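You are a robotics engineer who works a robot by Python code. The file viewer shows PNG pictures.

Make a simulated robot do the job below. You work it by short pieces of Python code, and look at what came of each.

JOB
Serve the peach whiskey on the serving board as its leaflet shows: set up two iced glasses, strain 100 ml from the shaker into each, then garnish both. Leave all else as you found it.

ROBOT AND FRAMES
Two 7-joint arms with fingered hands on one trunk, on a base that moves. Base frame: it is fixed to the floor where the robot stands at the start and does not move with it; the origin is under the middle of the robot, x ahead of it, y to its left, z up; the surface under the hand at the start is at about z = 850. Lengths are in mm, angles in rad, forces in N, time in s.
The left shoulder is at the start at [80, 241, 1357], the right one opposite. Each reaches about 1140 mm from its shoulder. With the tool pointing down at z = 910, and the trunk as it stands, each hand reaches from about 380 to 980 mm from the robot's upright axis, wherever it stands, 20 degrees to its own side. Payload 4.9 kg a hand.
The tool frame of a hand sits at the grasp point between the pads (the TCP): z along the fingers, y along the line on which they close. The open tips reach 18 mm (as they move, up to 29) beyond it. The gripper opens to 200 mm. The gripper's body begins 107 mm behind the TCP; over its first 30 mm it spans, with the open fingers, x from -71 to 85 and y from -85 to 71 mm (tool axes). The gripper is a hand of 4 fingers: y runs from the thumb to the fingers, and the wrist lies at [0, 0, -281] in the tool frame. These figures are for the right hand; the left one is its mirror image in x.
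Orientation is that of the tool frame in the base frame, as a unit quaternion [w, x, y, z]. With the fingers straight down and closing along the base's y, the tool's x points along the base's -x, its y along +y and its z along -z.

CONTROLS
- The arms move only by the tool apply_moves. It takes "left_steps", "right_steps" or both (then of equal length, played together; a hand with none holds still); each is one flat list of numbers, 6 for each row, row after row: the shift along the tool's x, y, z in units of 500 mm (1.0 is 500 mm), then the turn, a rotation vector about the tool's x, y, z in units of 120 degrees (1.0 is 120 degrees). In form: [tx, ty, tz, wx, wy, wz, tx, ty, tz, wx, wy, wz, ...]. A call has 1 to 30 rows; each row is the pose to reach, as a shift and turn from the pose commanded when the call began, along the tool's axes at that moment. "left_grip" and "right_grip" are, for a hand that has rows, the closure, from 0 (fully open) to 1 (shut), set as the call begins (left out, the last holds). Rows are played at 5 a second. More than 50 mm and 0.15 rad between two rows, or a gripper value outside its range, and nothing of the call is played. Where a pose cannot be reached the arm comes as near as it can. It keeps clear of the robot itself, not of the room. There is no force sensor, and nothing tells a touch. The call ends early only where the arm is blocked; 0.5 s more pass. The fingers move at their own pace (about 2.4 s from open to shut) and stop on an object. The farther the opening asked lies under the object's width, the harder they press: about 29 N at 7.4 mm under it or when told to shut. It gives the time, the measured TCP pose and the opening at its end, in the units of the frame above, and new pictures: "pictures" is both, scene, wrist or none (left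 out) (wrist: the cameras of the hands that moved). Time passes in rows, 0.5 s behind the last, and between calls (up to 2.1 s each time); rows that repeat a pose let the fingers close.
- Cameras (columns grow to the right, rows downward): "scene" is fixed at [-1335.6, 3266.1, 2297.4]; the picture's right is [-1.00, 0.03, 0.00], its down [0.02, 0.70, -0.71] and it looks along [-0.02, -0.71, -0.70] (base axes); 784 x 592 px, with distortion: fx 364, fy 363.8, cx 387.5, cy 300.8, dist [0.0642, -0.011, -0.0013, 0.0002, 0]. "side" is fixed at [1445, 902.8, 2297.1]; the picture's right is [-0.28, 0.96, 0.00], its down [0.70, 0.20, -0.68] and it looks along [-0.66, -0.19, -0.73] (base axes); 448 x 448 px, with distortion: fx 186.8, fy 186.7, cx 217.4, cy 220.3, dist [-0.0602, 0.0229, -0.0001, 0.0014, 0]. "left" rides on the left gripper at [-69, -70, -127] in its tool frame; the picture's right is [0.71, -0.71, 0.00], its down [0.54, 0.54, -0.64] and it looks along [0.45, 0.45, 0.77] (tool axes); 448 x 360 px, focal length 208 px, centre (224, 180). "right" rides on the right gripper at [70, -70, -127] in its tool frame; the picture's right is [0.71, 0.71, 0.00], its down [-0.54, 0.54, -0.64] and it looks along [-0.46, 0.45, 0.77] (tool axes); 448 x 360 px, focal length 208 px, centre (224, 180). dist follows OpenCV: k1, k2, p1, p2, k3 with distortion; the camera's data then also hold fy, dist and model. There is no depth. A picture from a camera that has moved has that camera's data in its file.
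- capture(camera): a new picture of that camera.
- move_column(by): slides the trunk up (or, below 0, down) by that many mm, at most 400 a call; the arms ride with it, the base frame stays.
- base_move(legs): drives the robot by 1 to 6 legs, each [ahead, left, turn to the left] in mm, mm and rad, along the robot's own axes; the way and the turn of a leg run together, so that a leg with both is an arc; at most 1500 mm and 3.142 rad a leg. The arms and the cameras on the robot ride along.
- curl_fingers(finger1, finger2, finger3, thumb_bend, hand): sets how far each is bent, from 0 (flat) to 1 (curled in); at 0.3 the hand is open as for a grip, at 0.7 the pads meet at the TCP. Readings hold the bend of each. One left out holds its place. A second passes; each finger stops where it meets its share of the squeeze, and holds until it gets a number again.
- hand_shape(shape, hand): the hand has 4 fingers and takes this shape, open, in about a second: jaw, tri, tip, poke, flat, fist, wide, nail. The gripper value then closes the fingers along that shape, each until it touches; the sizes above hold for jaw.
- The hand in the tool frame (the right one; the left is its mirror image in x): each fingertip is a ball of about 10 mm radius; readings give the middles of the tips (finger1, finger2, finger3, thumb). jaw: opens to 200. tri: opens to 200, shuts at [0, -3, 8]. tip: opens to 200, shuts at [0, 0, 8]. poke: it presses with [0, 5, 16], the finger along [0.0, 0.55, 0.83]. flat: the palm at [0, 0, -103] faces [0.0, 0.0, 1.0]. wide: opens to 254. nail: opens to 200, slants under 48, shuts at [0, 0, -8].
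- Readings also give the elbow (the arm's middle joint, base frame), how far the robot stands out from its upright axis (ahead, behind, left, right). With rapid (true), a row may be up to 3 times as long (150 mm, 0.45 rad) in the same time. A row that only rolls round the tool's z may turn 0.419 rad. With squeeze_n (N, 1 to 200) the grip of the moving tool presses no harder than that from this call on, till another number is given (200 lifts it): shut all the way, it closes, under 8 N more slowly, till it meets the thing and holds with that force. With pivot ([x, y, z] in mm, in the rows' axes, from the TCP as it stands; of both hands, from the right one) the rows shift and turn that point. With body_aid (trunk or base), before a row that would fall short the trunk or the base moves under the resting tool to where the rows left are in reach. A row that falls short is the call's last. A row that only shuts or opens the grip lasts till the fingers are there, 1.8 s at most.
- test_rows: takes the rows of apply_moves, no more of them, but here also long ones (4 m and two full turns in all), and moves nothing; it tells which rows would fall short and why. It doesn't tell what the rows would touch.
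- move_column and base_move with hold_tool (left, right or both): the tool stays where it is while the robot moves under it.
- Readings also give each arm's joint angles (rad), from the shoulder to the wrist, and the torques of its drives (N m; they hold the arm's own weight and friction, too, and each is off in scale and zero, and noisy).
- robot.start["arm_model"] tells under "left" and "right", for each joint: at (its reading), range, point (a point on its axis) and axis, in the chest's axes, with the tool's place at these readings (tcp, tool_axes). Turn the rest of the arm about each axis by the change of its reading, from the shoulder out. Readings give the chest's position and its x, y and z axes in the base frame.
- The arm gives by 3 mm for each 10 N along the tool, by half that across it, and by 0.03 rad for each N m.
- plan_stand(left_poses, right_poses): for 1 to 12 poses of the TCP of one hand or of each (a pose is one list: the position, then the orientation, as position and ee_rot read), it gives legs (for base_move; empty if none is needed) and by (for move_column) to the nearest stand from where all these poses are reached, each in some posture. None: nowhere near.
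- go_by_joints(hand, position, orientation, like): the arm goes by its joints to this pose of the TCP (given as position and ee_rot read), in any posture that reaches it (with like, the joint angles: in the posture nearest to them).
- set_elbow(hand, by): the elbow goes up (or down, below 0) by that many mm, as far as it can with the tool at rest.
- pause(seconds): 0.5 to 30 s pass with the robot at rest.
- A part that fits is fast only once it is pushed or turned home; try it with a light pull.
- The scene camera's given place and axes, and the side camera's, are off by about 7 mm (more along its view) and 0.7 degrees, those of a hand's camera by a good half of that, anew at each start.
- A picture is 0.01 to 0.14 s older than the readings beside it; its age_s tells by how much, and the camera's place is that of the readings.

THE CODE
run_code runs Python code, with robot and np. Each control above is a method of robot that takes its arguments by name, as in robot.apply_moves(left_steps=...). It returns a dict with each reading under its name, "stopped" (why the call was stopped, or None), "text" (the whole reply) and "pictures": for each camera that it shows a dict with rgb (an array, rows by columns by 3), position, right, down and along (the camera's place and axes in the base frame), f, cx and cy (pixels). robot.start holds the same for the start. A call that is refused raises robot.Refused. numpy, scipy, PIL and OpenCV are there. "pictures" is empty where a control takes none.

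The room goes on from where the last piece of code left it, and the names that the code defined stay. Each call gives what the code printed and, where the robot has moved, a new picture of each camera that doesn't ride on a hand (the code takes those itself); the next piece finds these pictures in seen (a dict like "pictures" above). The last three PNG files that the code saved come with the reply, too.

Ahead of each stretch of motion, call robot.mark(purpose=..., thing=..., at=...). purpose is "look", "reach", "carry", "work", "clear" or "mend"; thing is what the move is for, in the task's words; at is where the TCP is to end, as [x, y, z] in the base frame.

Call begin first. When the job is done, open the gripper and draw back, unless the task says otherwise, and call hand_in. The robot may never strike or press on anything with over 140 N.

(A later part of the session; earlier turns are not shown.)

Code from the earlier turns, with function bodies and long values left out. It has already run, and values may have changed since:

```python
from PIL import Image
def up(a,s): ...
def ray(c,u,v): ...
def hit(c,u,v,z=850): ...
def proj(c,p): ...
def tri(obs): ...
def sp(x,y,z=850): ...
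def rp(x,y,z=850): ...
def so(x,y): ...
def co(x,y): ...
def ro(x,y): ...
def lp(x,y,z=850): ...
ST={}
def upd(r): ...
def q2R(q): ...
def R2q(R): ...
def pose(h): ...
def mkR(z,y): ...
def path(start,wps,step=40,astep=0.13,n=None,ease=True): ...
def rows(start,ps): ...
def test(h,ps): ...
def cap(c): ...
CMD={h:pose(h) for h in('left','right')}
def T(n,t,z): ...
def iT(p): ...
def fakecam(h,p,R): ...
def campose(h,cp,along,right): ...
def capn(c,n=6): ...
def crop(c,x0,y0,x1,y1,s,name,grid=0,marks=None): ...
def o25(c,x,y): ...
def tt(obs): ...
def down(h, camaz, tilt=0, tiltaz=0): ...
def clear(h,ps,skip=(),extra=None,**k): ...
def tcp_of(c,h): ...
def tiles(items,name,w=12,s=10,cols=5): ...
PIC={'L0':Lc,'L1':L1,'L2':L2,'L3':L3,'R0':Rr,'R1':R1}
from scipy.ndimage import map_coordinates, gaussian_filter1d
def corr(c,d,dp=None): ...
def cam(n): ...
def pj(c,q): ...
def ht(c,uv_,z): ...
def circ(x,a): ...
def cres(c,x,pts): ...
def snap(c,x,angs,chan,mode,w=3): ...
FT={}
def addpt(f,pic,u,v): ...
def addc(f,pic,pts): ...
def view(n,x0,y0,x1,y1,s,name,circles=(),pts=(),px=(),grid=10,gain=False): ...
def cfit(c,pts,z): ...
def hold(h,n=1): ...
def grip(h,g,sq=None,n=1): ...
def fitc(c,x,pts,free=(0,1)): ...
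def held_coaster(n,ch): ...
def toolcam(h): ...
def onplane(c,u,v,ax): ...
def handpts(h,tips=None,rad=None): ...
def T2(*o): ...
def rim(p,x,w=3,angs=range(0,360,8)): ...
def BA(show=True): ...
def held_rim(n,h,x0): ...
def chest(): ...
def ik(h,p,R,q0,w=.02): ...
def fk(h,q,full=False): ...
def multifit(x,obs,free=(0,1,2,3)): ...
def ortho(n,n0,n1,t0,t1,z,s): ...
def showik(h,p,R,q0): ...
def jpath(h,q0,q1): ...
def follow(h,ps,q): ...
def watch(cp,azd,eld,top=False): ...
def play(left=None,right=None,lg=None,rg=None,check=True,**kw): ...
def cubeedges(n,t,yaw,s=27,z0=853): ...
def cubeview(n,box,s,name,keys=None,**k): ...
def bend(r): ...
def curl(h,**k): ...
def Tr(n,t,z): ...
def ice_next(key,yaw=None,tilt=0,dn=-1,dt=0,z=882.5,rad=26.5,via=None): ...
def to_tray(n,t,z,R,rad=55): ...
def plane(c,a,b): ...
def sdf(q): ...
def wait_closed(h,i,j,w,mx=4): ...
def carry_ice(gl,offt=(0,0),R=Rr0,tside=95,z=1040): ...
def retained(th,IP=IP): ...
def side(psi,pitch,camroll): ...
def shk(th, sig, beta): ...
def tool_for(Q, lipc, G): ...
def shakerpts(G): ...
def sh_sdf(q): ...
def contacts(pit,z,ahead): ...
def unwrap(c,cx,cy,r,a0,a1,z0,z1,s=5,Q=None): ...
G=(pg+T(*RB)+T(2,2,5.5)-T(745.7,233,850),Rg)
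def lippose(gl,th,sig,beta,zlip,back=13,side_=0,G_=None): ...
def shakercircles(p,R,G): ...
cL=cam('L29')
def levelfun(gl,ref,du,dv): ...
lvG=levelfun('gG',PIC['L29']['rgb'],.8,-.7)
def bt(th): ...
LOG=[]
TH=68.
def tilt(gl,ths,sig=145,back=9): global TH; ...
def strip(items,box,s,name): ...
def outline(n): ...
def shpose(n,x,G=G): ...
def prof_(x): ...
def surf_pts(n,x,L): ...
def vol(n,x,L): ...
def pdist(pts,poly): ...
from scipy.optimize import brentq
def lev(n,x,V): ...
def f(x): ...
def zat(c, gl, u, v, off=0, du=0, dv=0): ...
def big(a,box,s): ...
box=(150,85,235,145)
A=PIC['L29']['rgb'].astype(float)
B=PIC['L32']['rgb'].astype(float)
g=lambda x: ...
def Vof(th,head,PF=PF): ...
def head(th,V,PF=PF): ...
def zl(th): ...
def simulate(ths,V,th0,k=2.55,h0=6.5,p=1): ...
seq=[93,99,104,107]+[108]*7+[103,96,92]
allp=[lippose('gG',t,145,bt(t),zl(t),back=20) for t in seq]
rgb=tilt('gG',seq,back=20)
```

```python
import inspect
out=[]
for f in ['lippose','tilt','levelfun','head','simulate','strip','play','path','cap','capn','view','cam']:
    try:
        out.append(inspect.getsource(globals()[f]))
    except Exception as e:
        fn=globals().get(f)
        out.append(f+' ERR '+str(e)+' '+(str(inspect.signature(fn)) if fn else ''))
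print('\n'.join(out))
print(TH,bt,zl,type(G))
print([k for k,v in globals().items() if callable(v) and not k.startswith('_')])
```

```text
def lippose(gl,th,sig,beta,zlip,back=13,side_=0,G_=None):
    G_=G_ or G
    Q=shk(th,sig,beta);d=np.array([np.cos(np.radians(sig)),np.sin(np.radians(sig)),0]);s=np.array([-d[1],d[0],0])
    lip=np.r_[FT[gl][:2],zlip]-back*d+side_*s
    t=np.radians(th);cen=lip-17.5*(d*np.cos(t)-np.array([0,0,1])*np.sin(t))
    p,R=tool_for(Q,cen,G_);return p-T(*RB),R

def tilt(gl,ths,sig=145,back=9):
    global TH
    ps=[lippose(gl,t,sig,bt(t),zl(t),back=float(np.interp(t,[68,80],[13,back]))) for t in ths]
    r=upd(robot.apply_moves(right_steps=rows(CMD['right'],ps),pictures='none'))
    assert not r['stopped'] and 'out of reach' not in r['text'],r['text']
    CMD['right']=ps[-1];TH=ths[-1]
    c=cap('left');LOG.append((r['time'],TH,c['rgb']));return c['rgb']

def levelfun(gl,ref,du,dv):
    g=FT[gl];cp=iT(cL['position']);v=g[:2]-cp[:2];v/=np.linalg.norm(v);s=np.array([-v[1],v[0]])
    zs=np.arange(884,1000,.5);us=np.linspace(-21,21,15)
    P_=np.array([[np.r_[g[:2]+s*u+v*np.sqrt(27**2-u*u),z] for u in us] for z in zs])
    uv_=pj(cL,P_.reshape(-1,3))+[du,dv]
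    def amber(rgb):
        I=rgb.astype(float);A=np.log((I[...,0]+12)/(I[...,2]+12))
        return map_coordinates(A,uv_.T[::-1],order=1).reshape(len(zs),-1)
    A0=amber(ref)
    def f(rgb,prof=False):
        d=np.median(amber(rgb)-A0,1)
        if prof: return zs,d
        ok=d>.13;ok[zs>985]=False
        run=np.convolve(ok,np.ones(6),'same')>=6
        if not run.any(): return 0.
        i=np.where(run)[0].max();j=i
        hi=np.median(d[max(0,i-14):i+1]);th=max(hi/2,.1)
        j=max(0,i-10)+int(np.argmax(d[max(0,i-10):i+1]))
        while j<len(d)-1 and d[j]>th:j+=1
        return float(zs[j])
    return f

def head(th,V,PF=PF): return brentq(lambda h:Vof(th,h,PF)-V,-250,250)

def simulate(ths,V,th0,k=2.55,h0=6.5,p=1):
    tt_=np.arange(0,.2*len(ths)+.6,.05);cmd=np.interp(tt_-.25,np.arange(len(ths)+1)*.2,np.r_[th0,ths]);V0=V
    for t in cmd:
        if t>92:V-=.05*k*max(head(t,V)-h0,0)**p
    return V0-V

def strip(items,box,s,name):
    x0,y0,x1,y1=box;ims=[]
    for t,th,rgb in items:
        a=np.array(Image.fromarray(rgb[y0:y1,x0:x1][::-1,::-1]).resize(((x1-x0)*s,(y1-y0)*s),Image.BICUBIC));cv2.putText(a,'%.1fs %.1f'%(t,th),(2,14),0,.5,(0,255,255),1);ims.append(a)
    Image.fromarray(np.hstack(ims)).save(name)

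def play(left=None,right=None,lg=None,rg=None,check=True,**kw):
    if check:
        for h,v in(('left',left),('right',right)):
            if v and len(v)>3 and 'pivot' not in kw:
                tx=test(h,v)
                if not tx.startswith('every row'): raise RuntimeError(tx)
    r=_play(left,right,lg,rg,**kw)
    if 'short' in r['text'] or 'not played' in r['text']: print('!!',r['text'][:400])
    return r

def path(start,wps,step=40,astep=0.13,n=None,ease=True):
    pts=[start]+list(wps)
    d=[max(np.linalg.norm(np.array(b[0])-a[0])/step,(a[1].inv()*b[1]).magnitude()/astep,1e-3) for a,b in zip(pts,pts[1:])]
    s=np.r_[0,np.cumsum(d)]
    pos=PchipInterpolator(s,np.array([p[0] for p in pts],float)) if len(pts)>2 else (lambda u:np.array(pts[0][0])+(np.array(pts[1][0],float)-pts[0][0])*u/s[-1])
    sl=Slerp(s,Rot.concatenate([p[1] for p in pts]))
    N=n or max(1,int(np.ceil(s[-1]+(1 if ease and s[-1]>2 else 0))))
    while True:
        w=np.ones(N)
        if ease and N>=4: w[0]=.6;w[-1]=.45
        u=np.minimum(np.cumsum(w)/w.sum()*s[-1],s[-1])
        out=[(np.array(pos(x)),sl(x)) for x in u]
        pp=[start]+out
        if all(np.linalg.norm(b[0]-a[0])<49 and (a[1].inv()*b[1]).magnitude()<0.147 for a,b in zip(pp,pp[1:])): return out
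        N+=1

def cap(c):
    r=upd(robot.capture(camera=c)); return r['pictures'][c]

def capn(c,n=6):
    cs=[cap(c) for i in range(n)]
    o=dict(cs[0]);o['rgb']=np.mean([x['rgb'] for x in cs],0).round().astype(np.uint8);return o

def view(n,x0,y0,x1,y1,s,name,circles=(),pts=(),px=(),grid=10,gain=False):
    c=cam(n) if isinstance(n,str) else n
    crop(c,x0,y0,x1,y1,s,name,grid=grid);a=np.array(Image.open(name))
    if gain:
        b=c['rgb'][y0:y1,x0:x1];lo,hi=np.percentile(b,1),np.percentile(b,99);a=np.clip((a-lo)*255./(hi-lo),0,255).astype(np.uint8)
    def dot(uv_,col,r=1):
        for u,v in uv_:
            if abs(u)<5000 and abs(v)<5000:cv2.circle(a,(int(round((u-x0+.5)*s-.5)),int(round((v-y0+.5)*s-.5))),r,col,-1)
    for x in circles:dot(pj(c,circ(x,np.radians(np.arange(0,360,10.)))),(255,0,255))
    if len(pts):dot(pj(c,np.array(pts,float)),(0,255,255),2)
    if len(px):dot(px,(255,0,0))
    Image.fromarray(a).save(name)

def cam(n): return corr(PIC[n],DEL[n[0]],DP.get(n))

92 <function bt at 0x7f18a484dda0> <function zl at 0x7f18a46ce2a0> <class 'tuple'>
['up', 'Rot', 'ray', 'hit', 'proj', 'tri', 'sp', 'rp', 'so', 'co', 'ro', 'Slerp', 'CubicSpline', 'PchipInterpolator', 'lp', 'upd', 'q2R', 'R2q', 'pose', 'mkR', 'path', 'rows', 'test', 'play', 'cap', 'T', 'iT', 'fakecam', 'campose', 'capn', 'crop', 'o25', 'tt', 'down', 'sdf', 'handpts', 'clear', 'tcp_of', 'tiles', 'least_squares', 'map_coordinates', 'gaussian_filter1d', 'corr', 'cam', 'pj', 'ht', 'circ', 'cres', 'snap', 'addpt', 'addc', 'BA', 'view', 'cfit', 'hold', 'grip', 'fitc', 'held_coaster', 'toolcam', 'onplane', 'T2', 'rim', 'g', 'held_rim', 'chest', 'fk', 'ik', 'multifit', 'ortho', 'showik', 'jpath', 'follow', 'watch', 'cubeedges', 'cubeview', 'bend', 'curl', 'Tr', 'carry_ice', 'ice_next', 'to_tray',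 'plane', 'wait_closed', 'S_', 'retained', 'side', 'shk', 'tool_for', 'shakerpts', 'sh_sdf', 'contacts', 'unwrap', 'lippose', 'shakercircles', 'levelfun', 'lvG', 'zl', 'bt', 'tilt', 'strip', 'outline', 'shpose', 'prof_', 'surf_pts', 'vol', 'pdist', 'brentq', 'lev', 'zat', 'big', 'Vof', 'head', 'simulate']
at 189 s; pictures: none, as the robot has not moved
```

```python
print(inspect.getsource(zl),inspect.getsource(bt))
print([ (t,th) for t,th,_ in LOG][-8:])
for V in (155,):
    print(simulate([93,99,104,107]+[108]*7+[103,96,92],V,86))
for V in (134,137,140):
    print(V,[round(head(t,V),1) for t in (100,104,106,108,110,112)])
    for seq in ([98,104,108]+[109]*4+[104,97,90],[98,104,108]+[109]*5+[104,97,90],[98,104,108]+[110]*4+[104,97,90],[98,104,108]+[108]*5+[104,97,90]):
        print(seq,round(simulate(seq,V,92),1))
c=capn('left',4);print(lvG(c['rgb']))
Image.fromarray(c['rgb'][::-1,::-1]).resize((1344,1080),Image.BICUBIC).save('a.png')
```

```text
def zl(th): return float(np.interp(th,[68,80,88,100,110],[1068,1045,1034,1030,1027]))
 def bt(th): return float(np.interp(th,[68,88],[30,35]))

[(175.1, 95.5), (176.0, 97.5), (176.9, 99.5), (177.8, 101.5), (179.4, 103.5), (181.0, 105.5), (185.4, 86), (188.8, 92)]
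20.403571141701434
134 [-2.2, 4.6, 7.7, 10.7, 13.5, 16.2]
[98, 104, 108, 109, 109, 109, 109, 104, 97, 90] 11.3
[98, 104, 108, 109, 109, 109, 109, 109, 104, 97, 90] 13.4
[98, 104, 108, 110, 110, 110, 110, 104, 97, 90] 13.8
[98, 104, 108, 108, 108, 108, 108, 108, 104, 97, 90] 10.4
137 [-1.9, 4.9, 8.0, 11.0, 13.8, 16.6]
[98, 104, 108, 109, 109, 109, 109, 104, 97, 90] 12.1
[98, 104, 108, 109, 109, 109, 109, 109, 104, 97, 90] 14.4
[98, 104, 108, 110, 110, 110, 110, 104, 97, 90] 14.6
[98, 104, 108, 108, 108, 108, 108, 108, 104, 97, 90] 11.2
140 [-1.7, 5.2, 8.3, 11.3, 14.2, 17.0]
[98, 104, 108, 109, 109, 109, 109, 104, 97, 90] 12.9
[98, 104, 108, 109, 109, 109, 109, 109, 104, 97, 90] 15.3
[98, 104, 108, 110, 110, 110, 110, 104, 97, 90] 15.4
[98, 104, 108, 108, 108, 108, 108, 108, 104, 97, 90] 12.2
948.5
at 189 s; pictures: a.png
```

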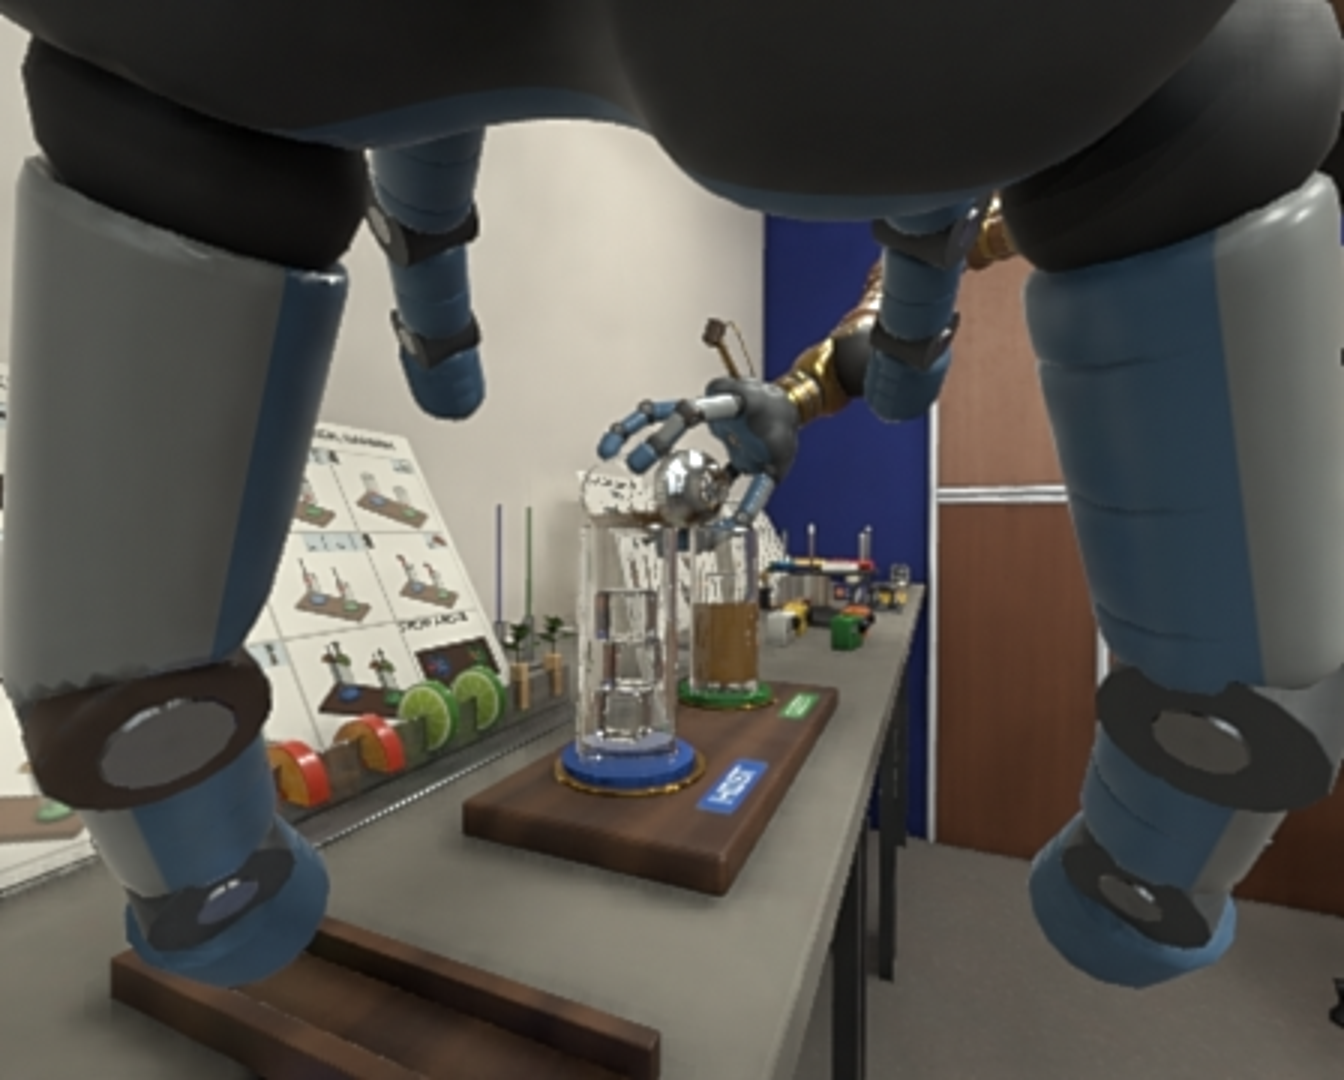

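```python
seq=[98,104,108]+[108.3]*4+[104,97,90]
print(simulate(seq,137,92))
robot.mark(purpose='work',thing='shaker: pour into the guest glass',at=[float(x) for x in lippose('gG',90,145,35,zl(90),back=20)[0]])
rgb=tilt('gG',seq,back=20);print(lvG(rgb))
c=capn('left',4);print(lvG(c['rgb']))
strip([(0,TH,c['rgb'])],(180,100,270,220),8,'a.png')
```

```text
10.320330394849094
955.5
955.5
at 191 s; pictures: scene, side, a.png
```

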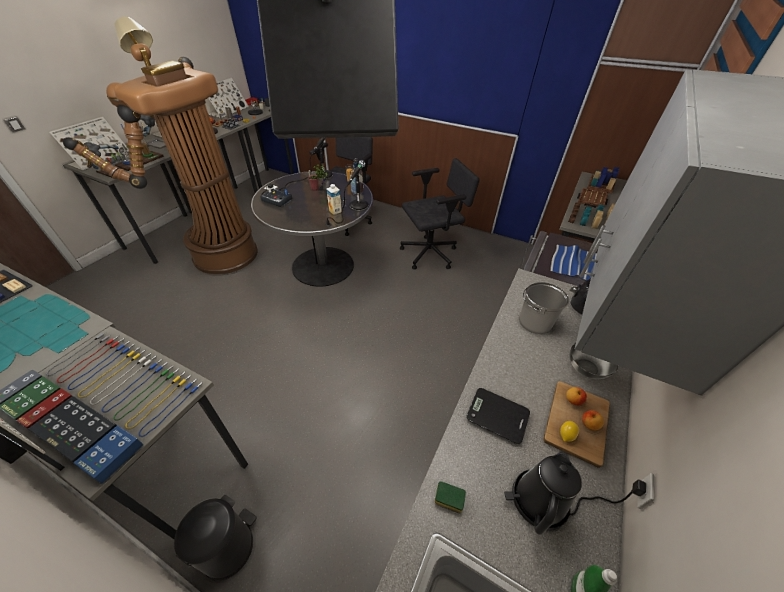

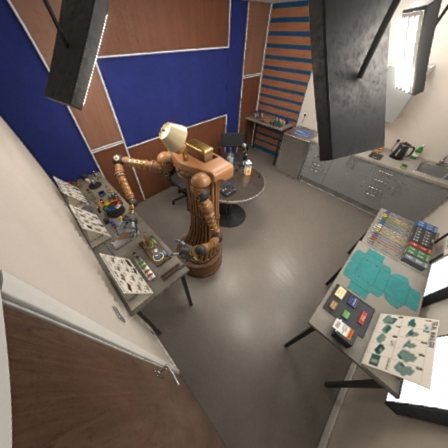

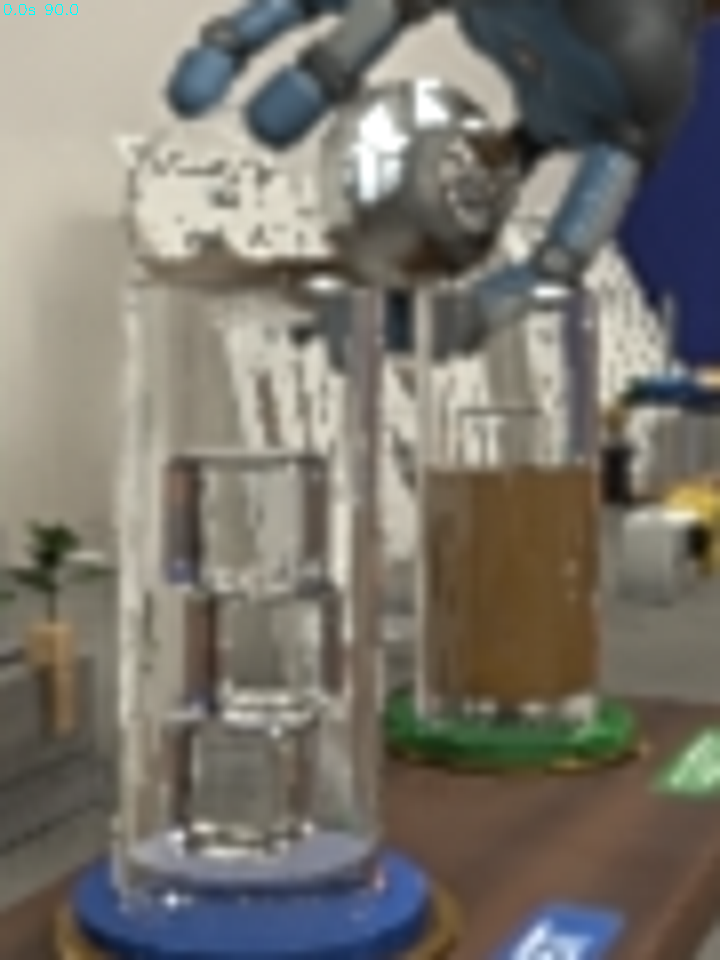

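```python
for V in (127,100,75,50,35,27):
    print(V,[ (t,round(head(t,V),1)) for t in (104,108,112,116,120,124,128,132)])
SPT=shakerpts(G);SK=('shaker','cap','neck')
for sig in (135,140,145,150):
  for beta in (30,35,40):
    ps=[lippose('gH',t,sig,beta,zl(t),back=20) for t in (90,97,104,111,118,125,130)]
    print(sig,beta,clear('right',ps,skip=SK),'| with shaker',clear('right',ps,skip=SK,extra=SPT))
a=CMD['right']
mid1=lippose('gG',86,145,35,1052,back=20);mid2=lippose('gH',86,145,35,1052,back=20)
mid1=(mid1[0]+T(0,25,0),mid1[1]);mid2=(mid2[0]-T(0,25,0),mid2[1])
end=lippose('gH',92,145,35,zl(92),back=20)
ps=path(a,[mid1,mid2,end],step=26)
print(len(ps),clear('right',ps,skip=SK),clear('right',ps,skip=SK,extra=SPT))
for p in ps: print(np.round(iT(p[0])),clear('right',[p],skip=SK,extra=SPT))
print(test('right',ps+[lippose('gH',t,145,35,zl(t),back=20) for t in (97,104,111,118,125,130)]))
print(iT(ST['left_position']))
```

```text
127 [(104, 3.9), (108, 9.9), (112, 15.4), (116, 20.6), (120, 25.5), (124, 30.2), (128, 34.6), (132, 38.7)]
100 [(104, 1.1), (108, 6.8), (112, 11.9), (116, 16.7), (120, 21.3), (124, 25.7), (128, 29.8), (132, 33.7)]
75 [(104, -1.8), (108, 3.6), (112, 8.4), (116, 12.8), (120, 17.0), (124, 21.0), (128, 24.8), (132, 28.5)]
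50 [(104, -5.2), (108, -0.2), (112, 4.4), (116, 8.5), (120, 12.3), (124, 15.8), (128, 19.1), (132, 22.2)]
35 [(104, -7.6), (108, -2.8), (112, 1.5), (116, 5.4), (120, 9.0), (124, 12.1), (128, 15.0), (132, 17.5)]
27 [(104, -9.1), (108, -4.4), (112, -0.2), (116, 3.6), (120, 6.9), (124, 9.9), (128, 12.3), (132, 14.4)]
135 30 {'mint': (24, 0), 'glassH': (40, 0), 'glassG': (18, 0)} | with shaker {'mint': (24, 0), 'glassH': (11, 3), 'glassG': (18, 0)}
135 35 {'mint': (27, 0), 'glassH': (42, 0), 'glassG': (22, 0)} | with shaker {'mint': (27, 0), 'glassH': (11, 3), 'glassG': (22, 0)}
135 40 {'mint': (30, 0), 'glassH': (43, 0), 'glassG': (28, 0)} | with shaker {'mint': (30, 0), 'glassH': (11, 3), 'glassG': (28, 0)}
140 30 {'mint': (24, 0), 'glassH': (40, 0), 'glassG': (27, 0)} | with shaker {'mint': (24, 0), 'glassH': (11, 3), 'glassG': (27, 0)}
140 35 {'mint': (27, 0), 'glassH': (42, 0), 'glassG': (34, 0)} | with shaker {'mint': (27, 0), 'glassH': (11, 3), 'glassG': (34, 0)}
140 40 {'mint': (30, 0), 'glassH': (43, 0), 'glassG': (39, 0)} | with shaker {'mint': (30, 0), 'glassH': (11, 3), 'glassG': (39, 0)}
145 30 {'mint': (24, 0), 'glassH': (40, 0), 'glassG': (31, 0)} | with shaker {'mint': (24, 0), 'glassH': (11, 3), 'glassG': (31, 0)}
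145 35 {'mint': (27, 0), 'glassH': (42, 0), 'glassG': (39, 0)} | with shaker {'mint': (27, 0), 'glassH': (11, 3), 'glassG': (39, 0)}
145 40 {'mint': (30, 0), 'glassH': (43, 0), 'glassG': (43, 0)} | with shaker {'mint': (30, 0), 'glassH': (11, 3), 'glassG': (43, 0)}
150 30 {'mint': (24, 0), 'glassH': (40, 0), 'glassG': (31, 0)} | with shaker {'mint': (24, 0), 'glassH': (11, 3), 'glassG': (31, 0)}
150 35 {'mint': (27, 0), 'glassH': (42, 0), 'glassG': (42, 0)} | with shaker {'mint': (27, 0), 'glassH': (11, 3), 'glassG': (42, 0)}
150 40 {'mint': (30, 0), 'glassH': (43, 0), 'glassG': (45, 0)} | with shaker {'mint': (30, 0), 'glassH': (11, 3), 'glassG': (45, 0)}
9 {'glassG': (1, 3), 'mint': (32, 8), 'glassH': (43, 8)} {'glassG': (1, 3), 'mint': (32, 8), 'glassH': (14, 8)}
[ 671.  251. 1058.] {'glassG': (20, 0)}
[ 671.  273. 1062.] {'glassG': (15, 0)}
[ 672.  295. 1062.] {'mint': (51, 0), 'glassG': (4, 0)}
[ 673.  318. 1062.] {'mint': (43, 0), 'glassG': (1, 0)}
[ 673.  341. 1062.] {'mint': (39, 0), 'glassG': (6, 0)}
[ 674.  365. 1062.] {'mint': (38, 0), 'glassH': (51, 0), 'glassG': (14, 0)}
[ 674.  387. 1062.] {'mint': (35, 0), 'glassH': (39, 0), 'glassG': (25, 0)}
[ 673.  409. 1058.] {'mint': (34, 0), 'glassH': (23, 0), 'glassG': (36, 0)}
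[ 672.  419. 1054.] {'mint': (32, 0), 'glassH': (14, 0), 'glassG': (40, 0)}
every row is in reach
right fingertips at the last pose, as now bent (base frame): [[804.0, 64.0, 1178.0], [773.0, -6.0, 1112.0], [767.0, 58.0, 1055.0], [791.0, 120.0, 1106.0]]
[ 453.6  684.7 1008.1]
at 191 s; pictures: scene, side
```

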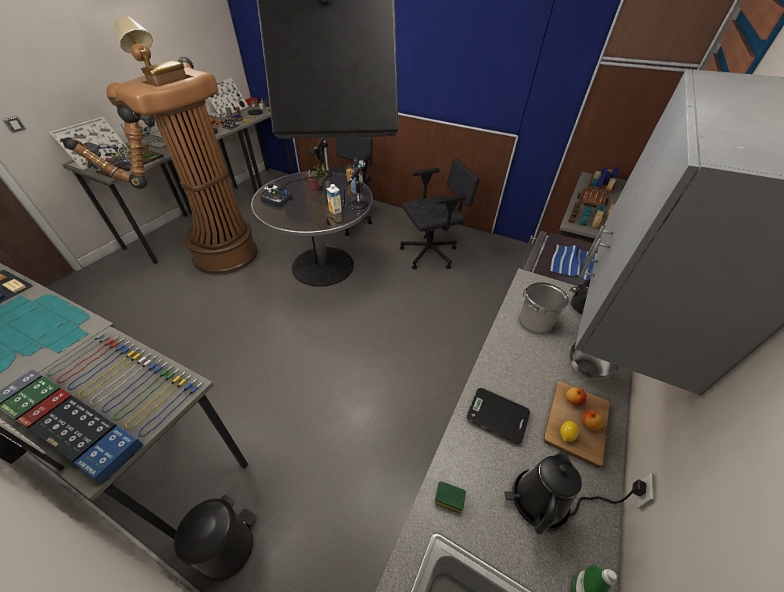

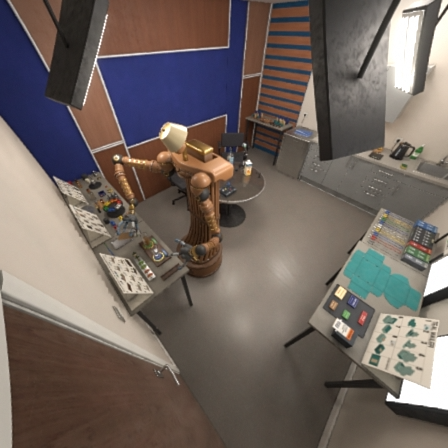

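```python
a=CMD['right']
mid1=lippose('gG',86,145,35,1082,back=20);mid2=lippose('gH',86,145,35,1074,back=20)
mid1=(mid1[0]+T(3,20,0),mid1[1]);mid2=(mid2[0]-T(-3,50,0),mid2[1])
midm=((mid1[0]+mid2[0])/2+[0,0,14],mid1[1])
end=lippose('gH',92,145,35,zl(92),back=20)
ps=path(a,[mid1,midm,mid2,end],step=26)
for p in ps: print(np.round(iT(p[0])),clear('right',[p],skip=SK,extra=SPT))
cl=clear('right',ps,skip=SK,extra=SPT)
assert cl['glassG'][0]>=18
robot.mark(purpose='carry',thing='shaker to the host glass',at=[float(x) for x in end[0]])
r=play(right=ps);TH=92
PIC['L34']=capn('left',6);PIC['R37']=capn('right',6)
cLn=cam('L34');print(np.round(cLn['position']-cL['position'],2))
view('L34',150,90,290,230,7,'a.png',circles=[FT['gH'],FT['gG']],pts=shakercircles(*tcp_of(PIC['R37'],'right'),G)[-24:])
view('R37',0,0,448,360,3,'b.png',circles=[FT['gH']],grid=50)
```

```text
[ 672.  243. 1068.] {'glassG': (30, 0)}
[ 674.  255. 1089.] {'glassG': (40, 0)}
[ 675.  272. 1097.] {'glassG': (38, 0)}
[ 675.  298. 1101.] {'glassG': (36, 0)}
[ 676.  323. 1101.] {'glassG': (37, 0)}
[ 676.  346. 1094.] {'glassG': (36, 0)}
[ 676.  368. 1084.] {'mint': (58, 0), 'glassG': (35, 0)}
[ 675.  390. 1073.] {'mint': (48, 0), 'glassH': (45, 0), 'glassG': (33, 0)}
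[ 673.  410. 1060.] {'mint': (37, 0), 'glassH': (23, 0), 'glassG': (38, 0)}
[ 672.  419. 1054.] {'mint': (32, 0), 'glassH': (14, 0), 'glassG': (40, 0)}
right t 193.8 pos [ 792.3   29.1 1053.9] err [ 0.7  2.2 -0.3] rot err 0.005 open 107.8 q [0.445, 1.798, -2.115, 2.199, 0.192, -0.904, -2.257] elbow [390.9, -303.6, 1439.6]
[ 0.7  1.2 -1. ]
at 194 s; pictures: scene, side, a.png, b.png
```

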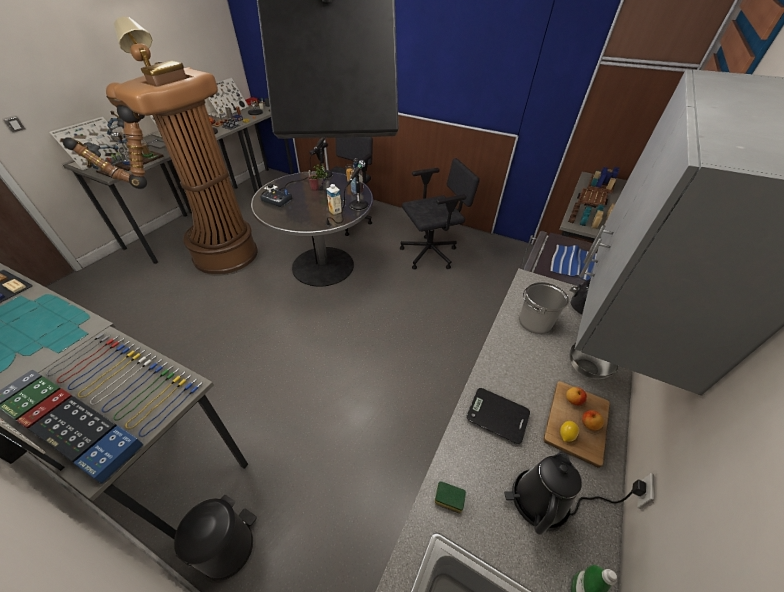

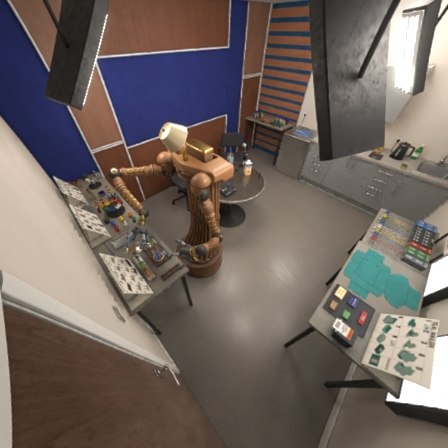

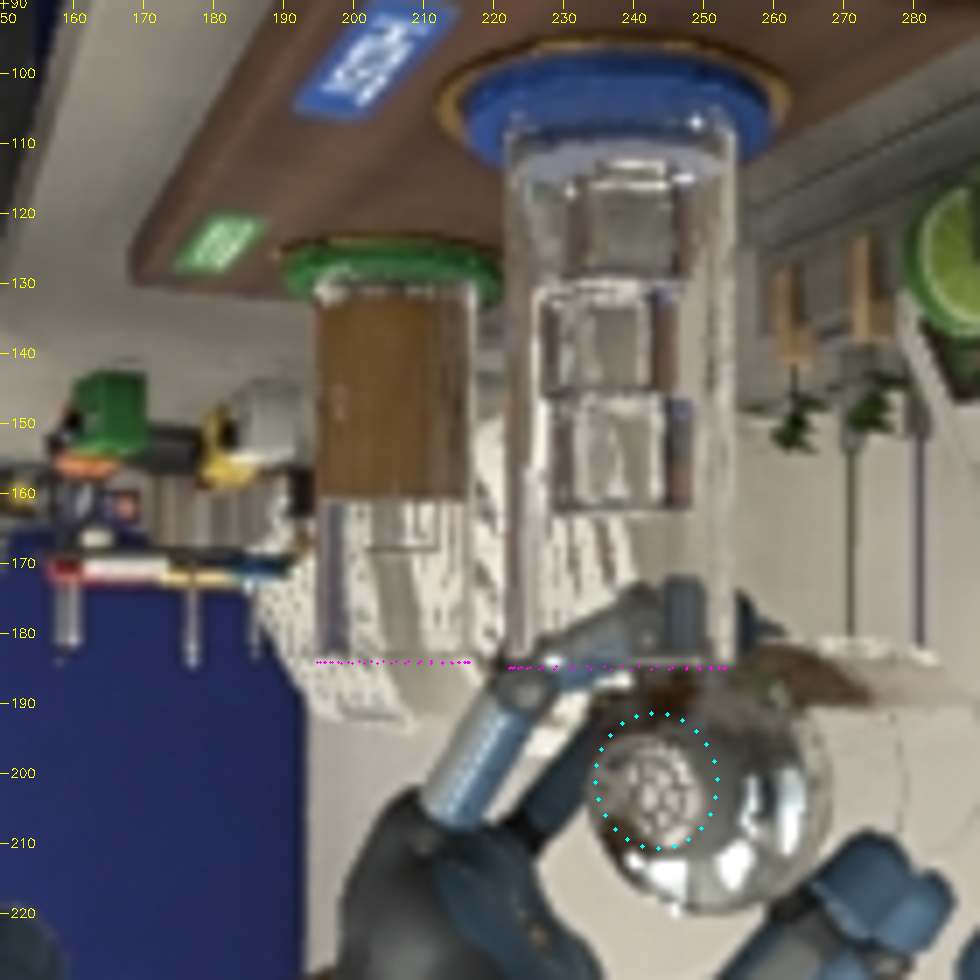

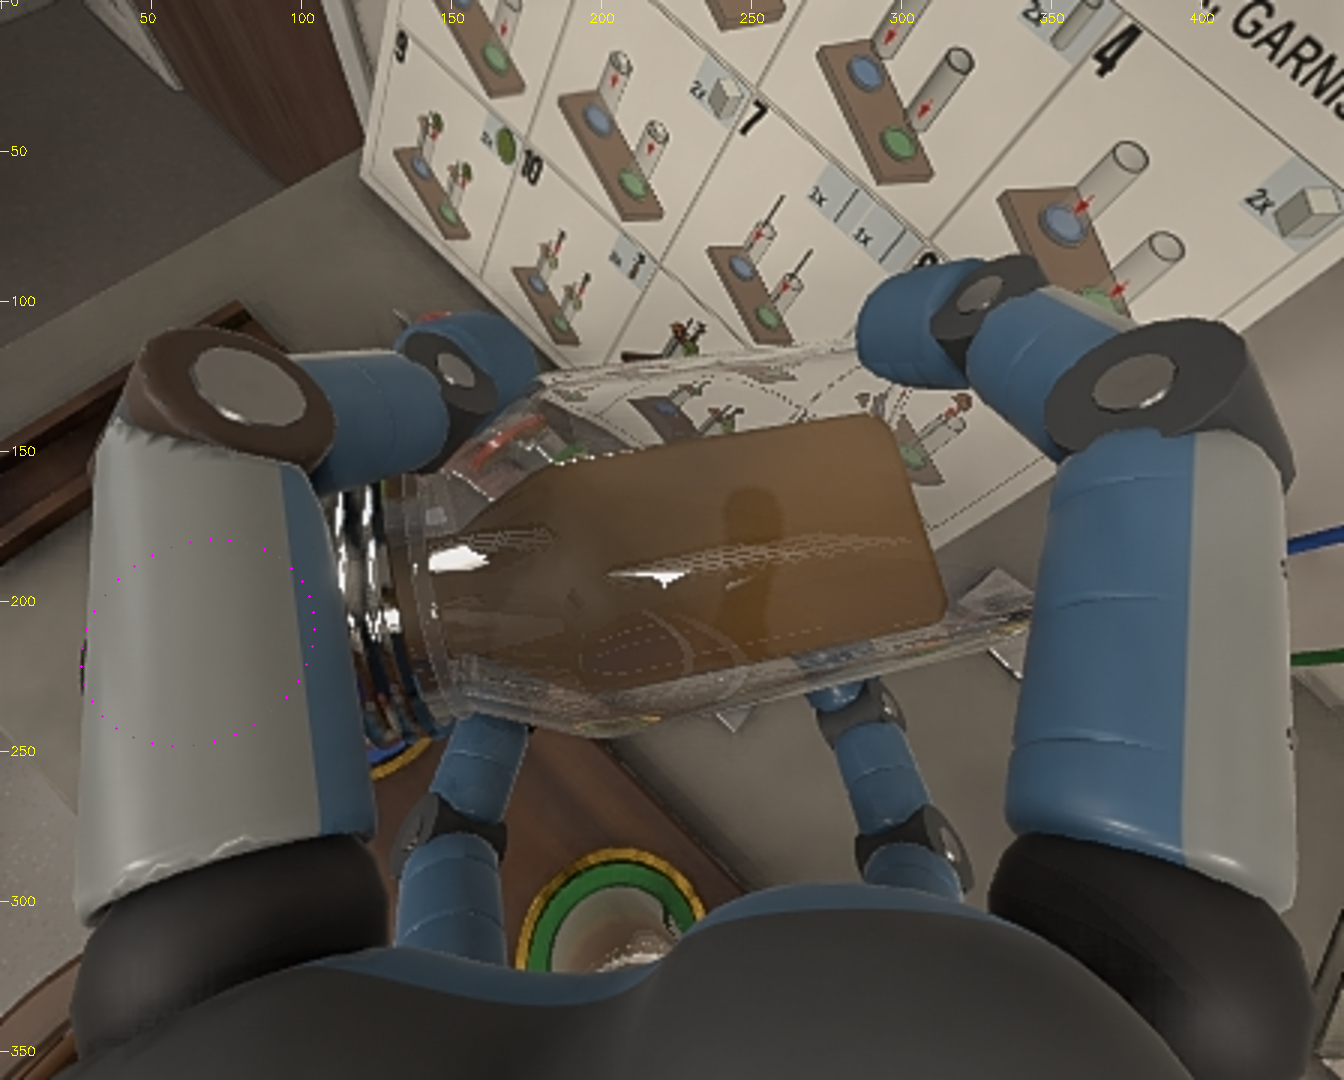

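```python
cL0=cL
ref=PIC['L34']['rgb']
lvH=levelfun('gH',ref,0.8,-0.8)
print(pj(cL,np.array([np.r_[FT['gH'][:2],1017.3],np.r_[FT['gG'][:2],1017.3],np.r_[FT['gH'][:2],955]])),pj(cLn,np.array([np.r_[FT['gH'][:2],1017.3],np.r_[FT['gG'][:2],1017.3]])))
print(lvG(ref))
def design(V,h,n,th0):
    seq=[];Vc=V
    for i in range(n):
        t=brentq(lambda t:head(t,Vc)-h,95,150);seq.append(round(t,1));Vc-=.2*2.55*(h-6.5)
    return seq
for h in (12.5,13,13.5):
    s_=design(127,h,23,92);seq=[99,105.5]+s_+[s_[-1]-7,s_[-1]-14,s_[-1]-21,92]
    print(h,seq,len(seq),simulate(seq,127,92))
```

```text
[[237.9 184.7]
 [205.8 184. ]
 [237.9 150.8]] [[237.7 185. ]
 [205.8 184.1]]
955.0
12.5 [99, 105.5, 109.9, 110.1, 110.4, 110.7, 111.0, 111.2, 111.5, 111.9, 112.2, 112.5, 112.9, 113.2, 113.6, 114.0, 114.4, 114.8, 115.2, 115.7, 116.1, 116.6, 117.2, 117.7, 118.3, 111.3, 104.3, 97.3, 92] 29 69.18065719786361
13 [99, 105.5, 110.2, 110.5, 110.8, 111.1, 111.4, 111.8, 112.1, 112.5, 112.8, 113.2, 113.6, 114.0, 114.4, 114.9, 115.3, 115.8, 116.3, 116.8, 117.4, 118.0, 118.6, 119.2, 119.9, 112.9, 105.9, 98.9, 92] 29 75.06280772724885
13.5 [99, 105.5, 110.6, 110.9, 111.2, 111.6, 111.9, 112.3, 112.7, 113.1, 113.5, 113.9, 114.3, 114.8, 115.3, 115.8, 116.3, 116.9, 117.4, 118.1, 118.7, 119.4, 120.1, 120.9, 121.8, 114.8, 107.8, 100.8, 92] 29 81.02839336066437
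at 194 s; pictures: none, as the robot has not moved
```

```python
s_=design(127,13.5,24,92);seq=[99,105.5]+s_+[s_[-1]-7.5,s_[-1]-15,s_[-1]-22.5,93]
print(seq,len(seq),simulate(seq,127,92))
robot.mark(purpose='work',thing='shaker: pour into the host glass',at=[float(x) for x in lippose('gH',93,145,35,zl(93),back=20)[0]])
rgb=tilt('gH',seq,back=20.5);print(lvH(rgb))
c=capn('left',4);print(lvH(c['rgb']),lvG(c['rgb']))
strip([(0,TH,rgb),(1,TH,c['rgb'])],(180,90,280,220),6,'a.png')
```

```text
[99, 105.5, 110.6, 110.9, 111.2, 111.6, 111.9, 112.3, 112.7, 113.1, 113.5, 113.9, 114.3, 114.8, 115.3, 115.8, 116.3, 116.9, 117.4, 118.1, 118.7, 119.4, 120.1, 120.9, 121.8, 122.7, 115.2, 107.7, 100.2, 93] 30 84.51885474357971
936.5
935.0 955.5
at 201 s; pictures: scene, side, a.png
```

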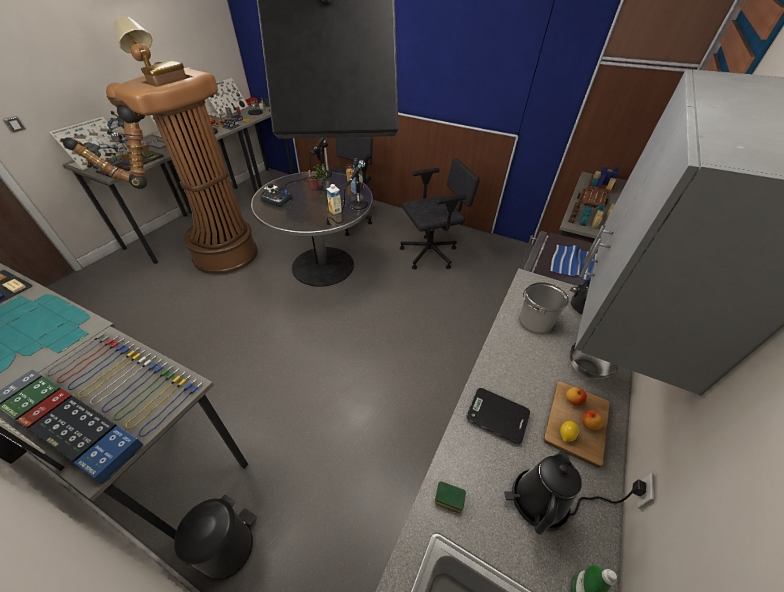

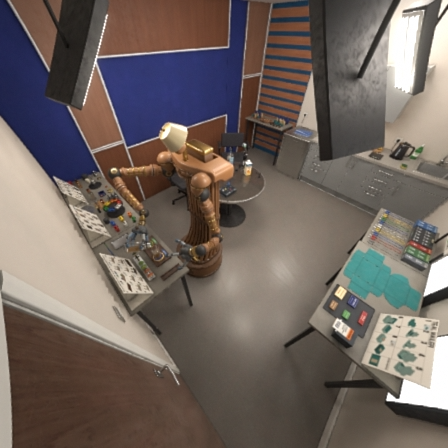

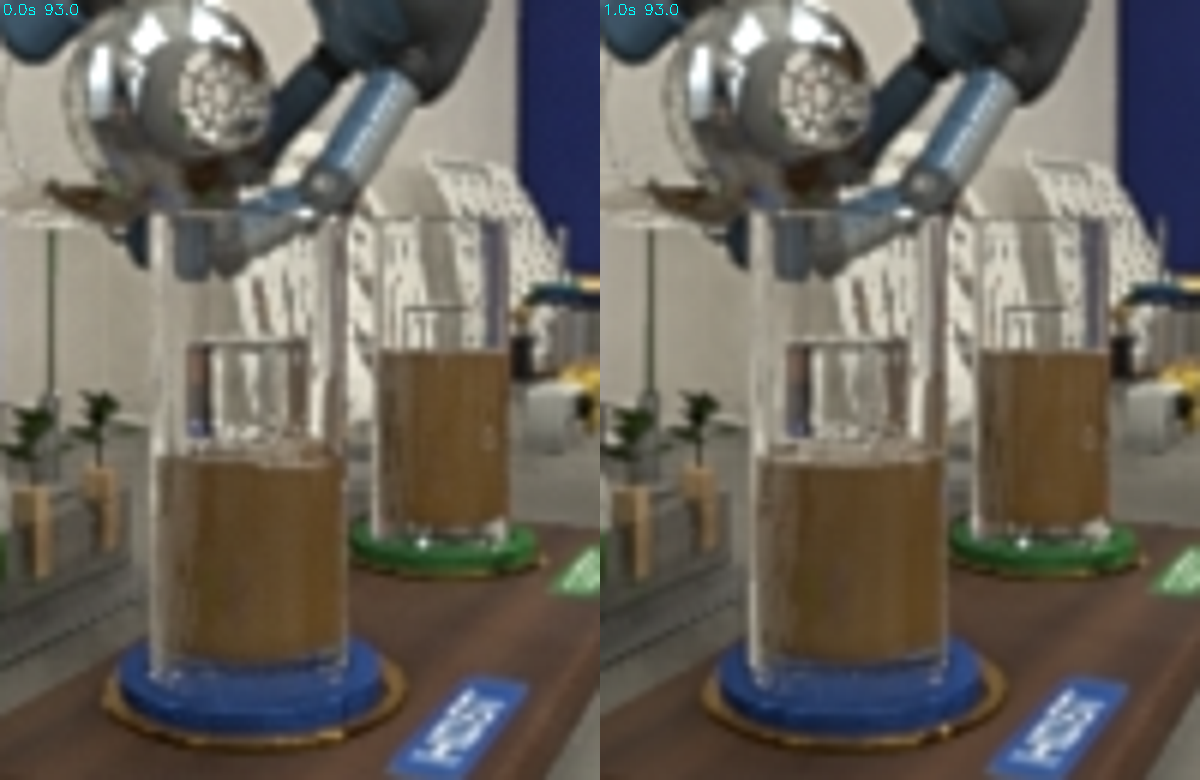

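```python
PIC['L35']=capn('left',10);c=cam('L35');print(np.round(iT(c['position']),1))
def lvview(n,zH,zG,name,box=(190,100,260,190),s=12,du=.8,dv=-.8):
    c=cam(n);a=np.radians(np.arange(0,360,20.))
    P_=[]
    for g_,zs in(('gH',zH),('gG',zG)):
        for z in zs:P_+=list(np.c_[FT[g_][0]+27*np.cos(a),FT[g_][1]+27*np.sin(a),a*0+z])
    view(n,*box,s,name,px=pj(c,np.array(P_))+[du,dv])
    A=np.array(Image.open(name))[::-1,::-1];view(n,*box,s,name);B=np.array(Image.open(name))[::-1,::-1]
    Image.fromarray(np.hstack([A,B])).save(name)
lvview('L35',[887,936,1017.3],[887,955.5,1017.3],'a.png',s=11)
```

```text
[ 390.2  837.3 1012.6]
at 201 s; pictures: a.png
```

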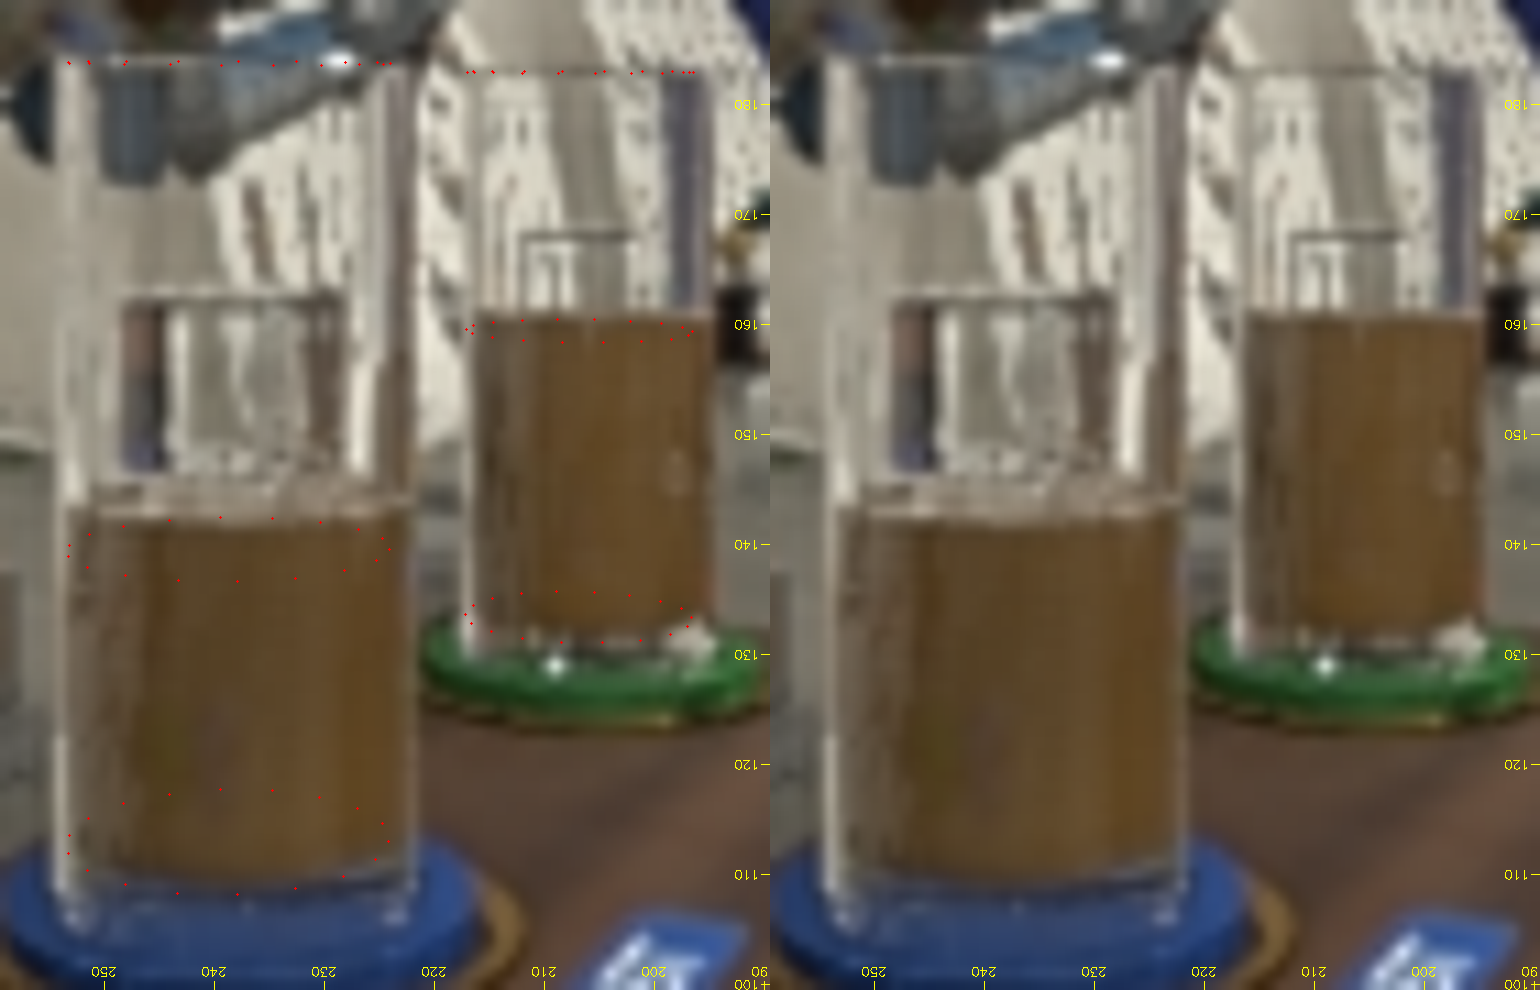

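```python
def lvnear(gl,n,du=.8,dv=-.8):
    c=cam(n);g=FT[gl];cp=iT(cL['position']);v=g[:2]-cp[:2];v/=np.linalg.norm(v);s=np.array([-v[1],v[0]])
    zs=np.arange(878,1000,.25);us=np.linspace(-14,14,15)
    P_=np.array([[np.r_[g[:2]+s*u-v*np.sqrt(27**2-u*u),z] for u in us] for z in zs])
    uv_=pj(cL,P_.reshape(-1,3))+[du,dv]
    I=c['rgb'].astype(float);Bc=np.median(map_coordinates(I[...,2],uv_.T[::-1],order=1).reshape(len(zs),-1),1)
    lo=np.median(Bc[(zs>900)&(zs<930)]);i=np.where((zs>925)&(Bc>lo+45))[0][0];hi=Bc[i:i+16].max()
    j=np.where((zs>925)&(Bc>(lo+min(hi,135))/2))[0][0]
    A=np.median(map_coordinates(I[...,0]-I[...,2],uv_.T[::-1],order=1).reshape(len(zs),-1),1)
    a1=np.median(A[(zs>896)&(zs<910)]);a0=A[zs<886].min();k=np.where(A>(a0+a1)/2)[0]
    return zs[j],zs[k[k>np.argmin(A[zs<886])][0]]
print(lvnear('gH','L35'),lvnear('gG','L35'))
for V0 in (123,125,127): print(V0,simulate(seq,V0,92))
for V in (42,45,48):
    for n in (6,7,8,9):
        s_=design(45,11.5,n,93);sq=[100.5,108,115]+s_+[s_[-1]-7.5,s_[-1]-15,s_[-1]-22.5,96]
        print(V,n,s_[0],s_[-1],round(simulate(sq,V,93),1))
```

```text
(np.float64(945.5), np.float64(887.75)) (np.float64(961.25), np.float64(887.5))
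123 81.04484420986577
125 82.78283527640562
127 84.51885474357971
42 6 120.3 124.1 12.8
42 7 120.3 125.2 15.2
42 8 120.3 126.4 17.6
42 9 120.3 128.1 20.0
45 6 120.3 124.1 14.5
45 7 120.3 125.2 17.1
45 8 120.3 126.4 19.6
45 9 120.3 128.1 22.3
48 6 120.3 124.1 16.2
48 7 120.3 125.2 19.0
48 8 120.3 126.4 21.7
48 9 120.3 128.1 24.5
at 201 s; pictures: none, as the robot has not moved
```

```python
s_=design(45,11.5,8,93);sq=[100.5,108,115]+s_+[s_[-1]-7.5,s_[-1]-15,s_[-1]-22.5,96]
ps=[lippose('gH',t,145,35,zl(t),back=20.5) for t in sq];print(clear('right',ps,skip=SK,extra=SPT),test('right',ps)[:30])
rgb=tilt('gH',sq,back=20.5)
PIC['L36']=capn('left',10);print(lvnear('gH','L36'),lvnear('gG','L36'))
lvview('L36',[887.6,lvnear('gH','L36')[0]],[887.6,961.2],'a.png',s=11)
```

```text
{'mint': (40, 14), 'glassH': (11, 12), 'glassG': (43, 14)} every row is in reach
right fi
(np.float64(959.25), np.float64(887.25)) (np.float64(961.5), np.float64(887.75))
at 205 s; pictures: scene, side, a.png
```

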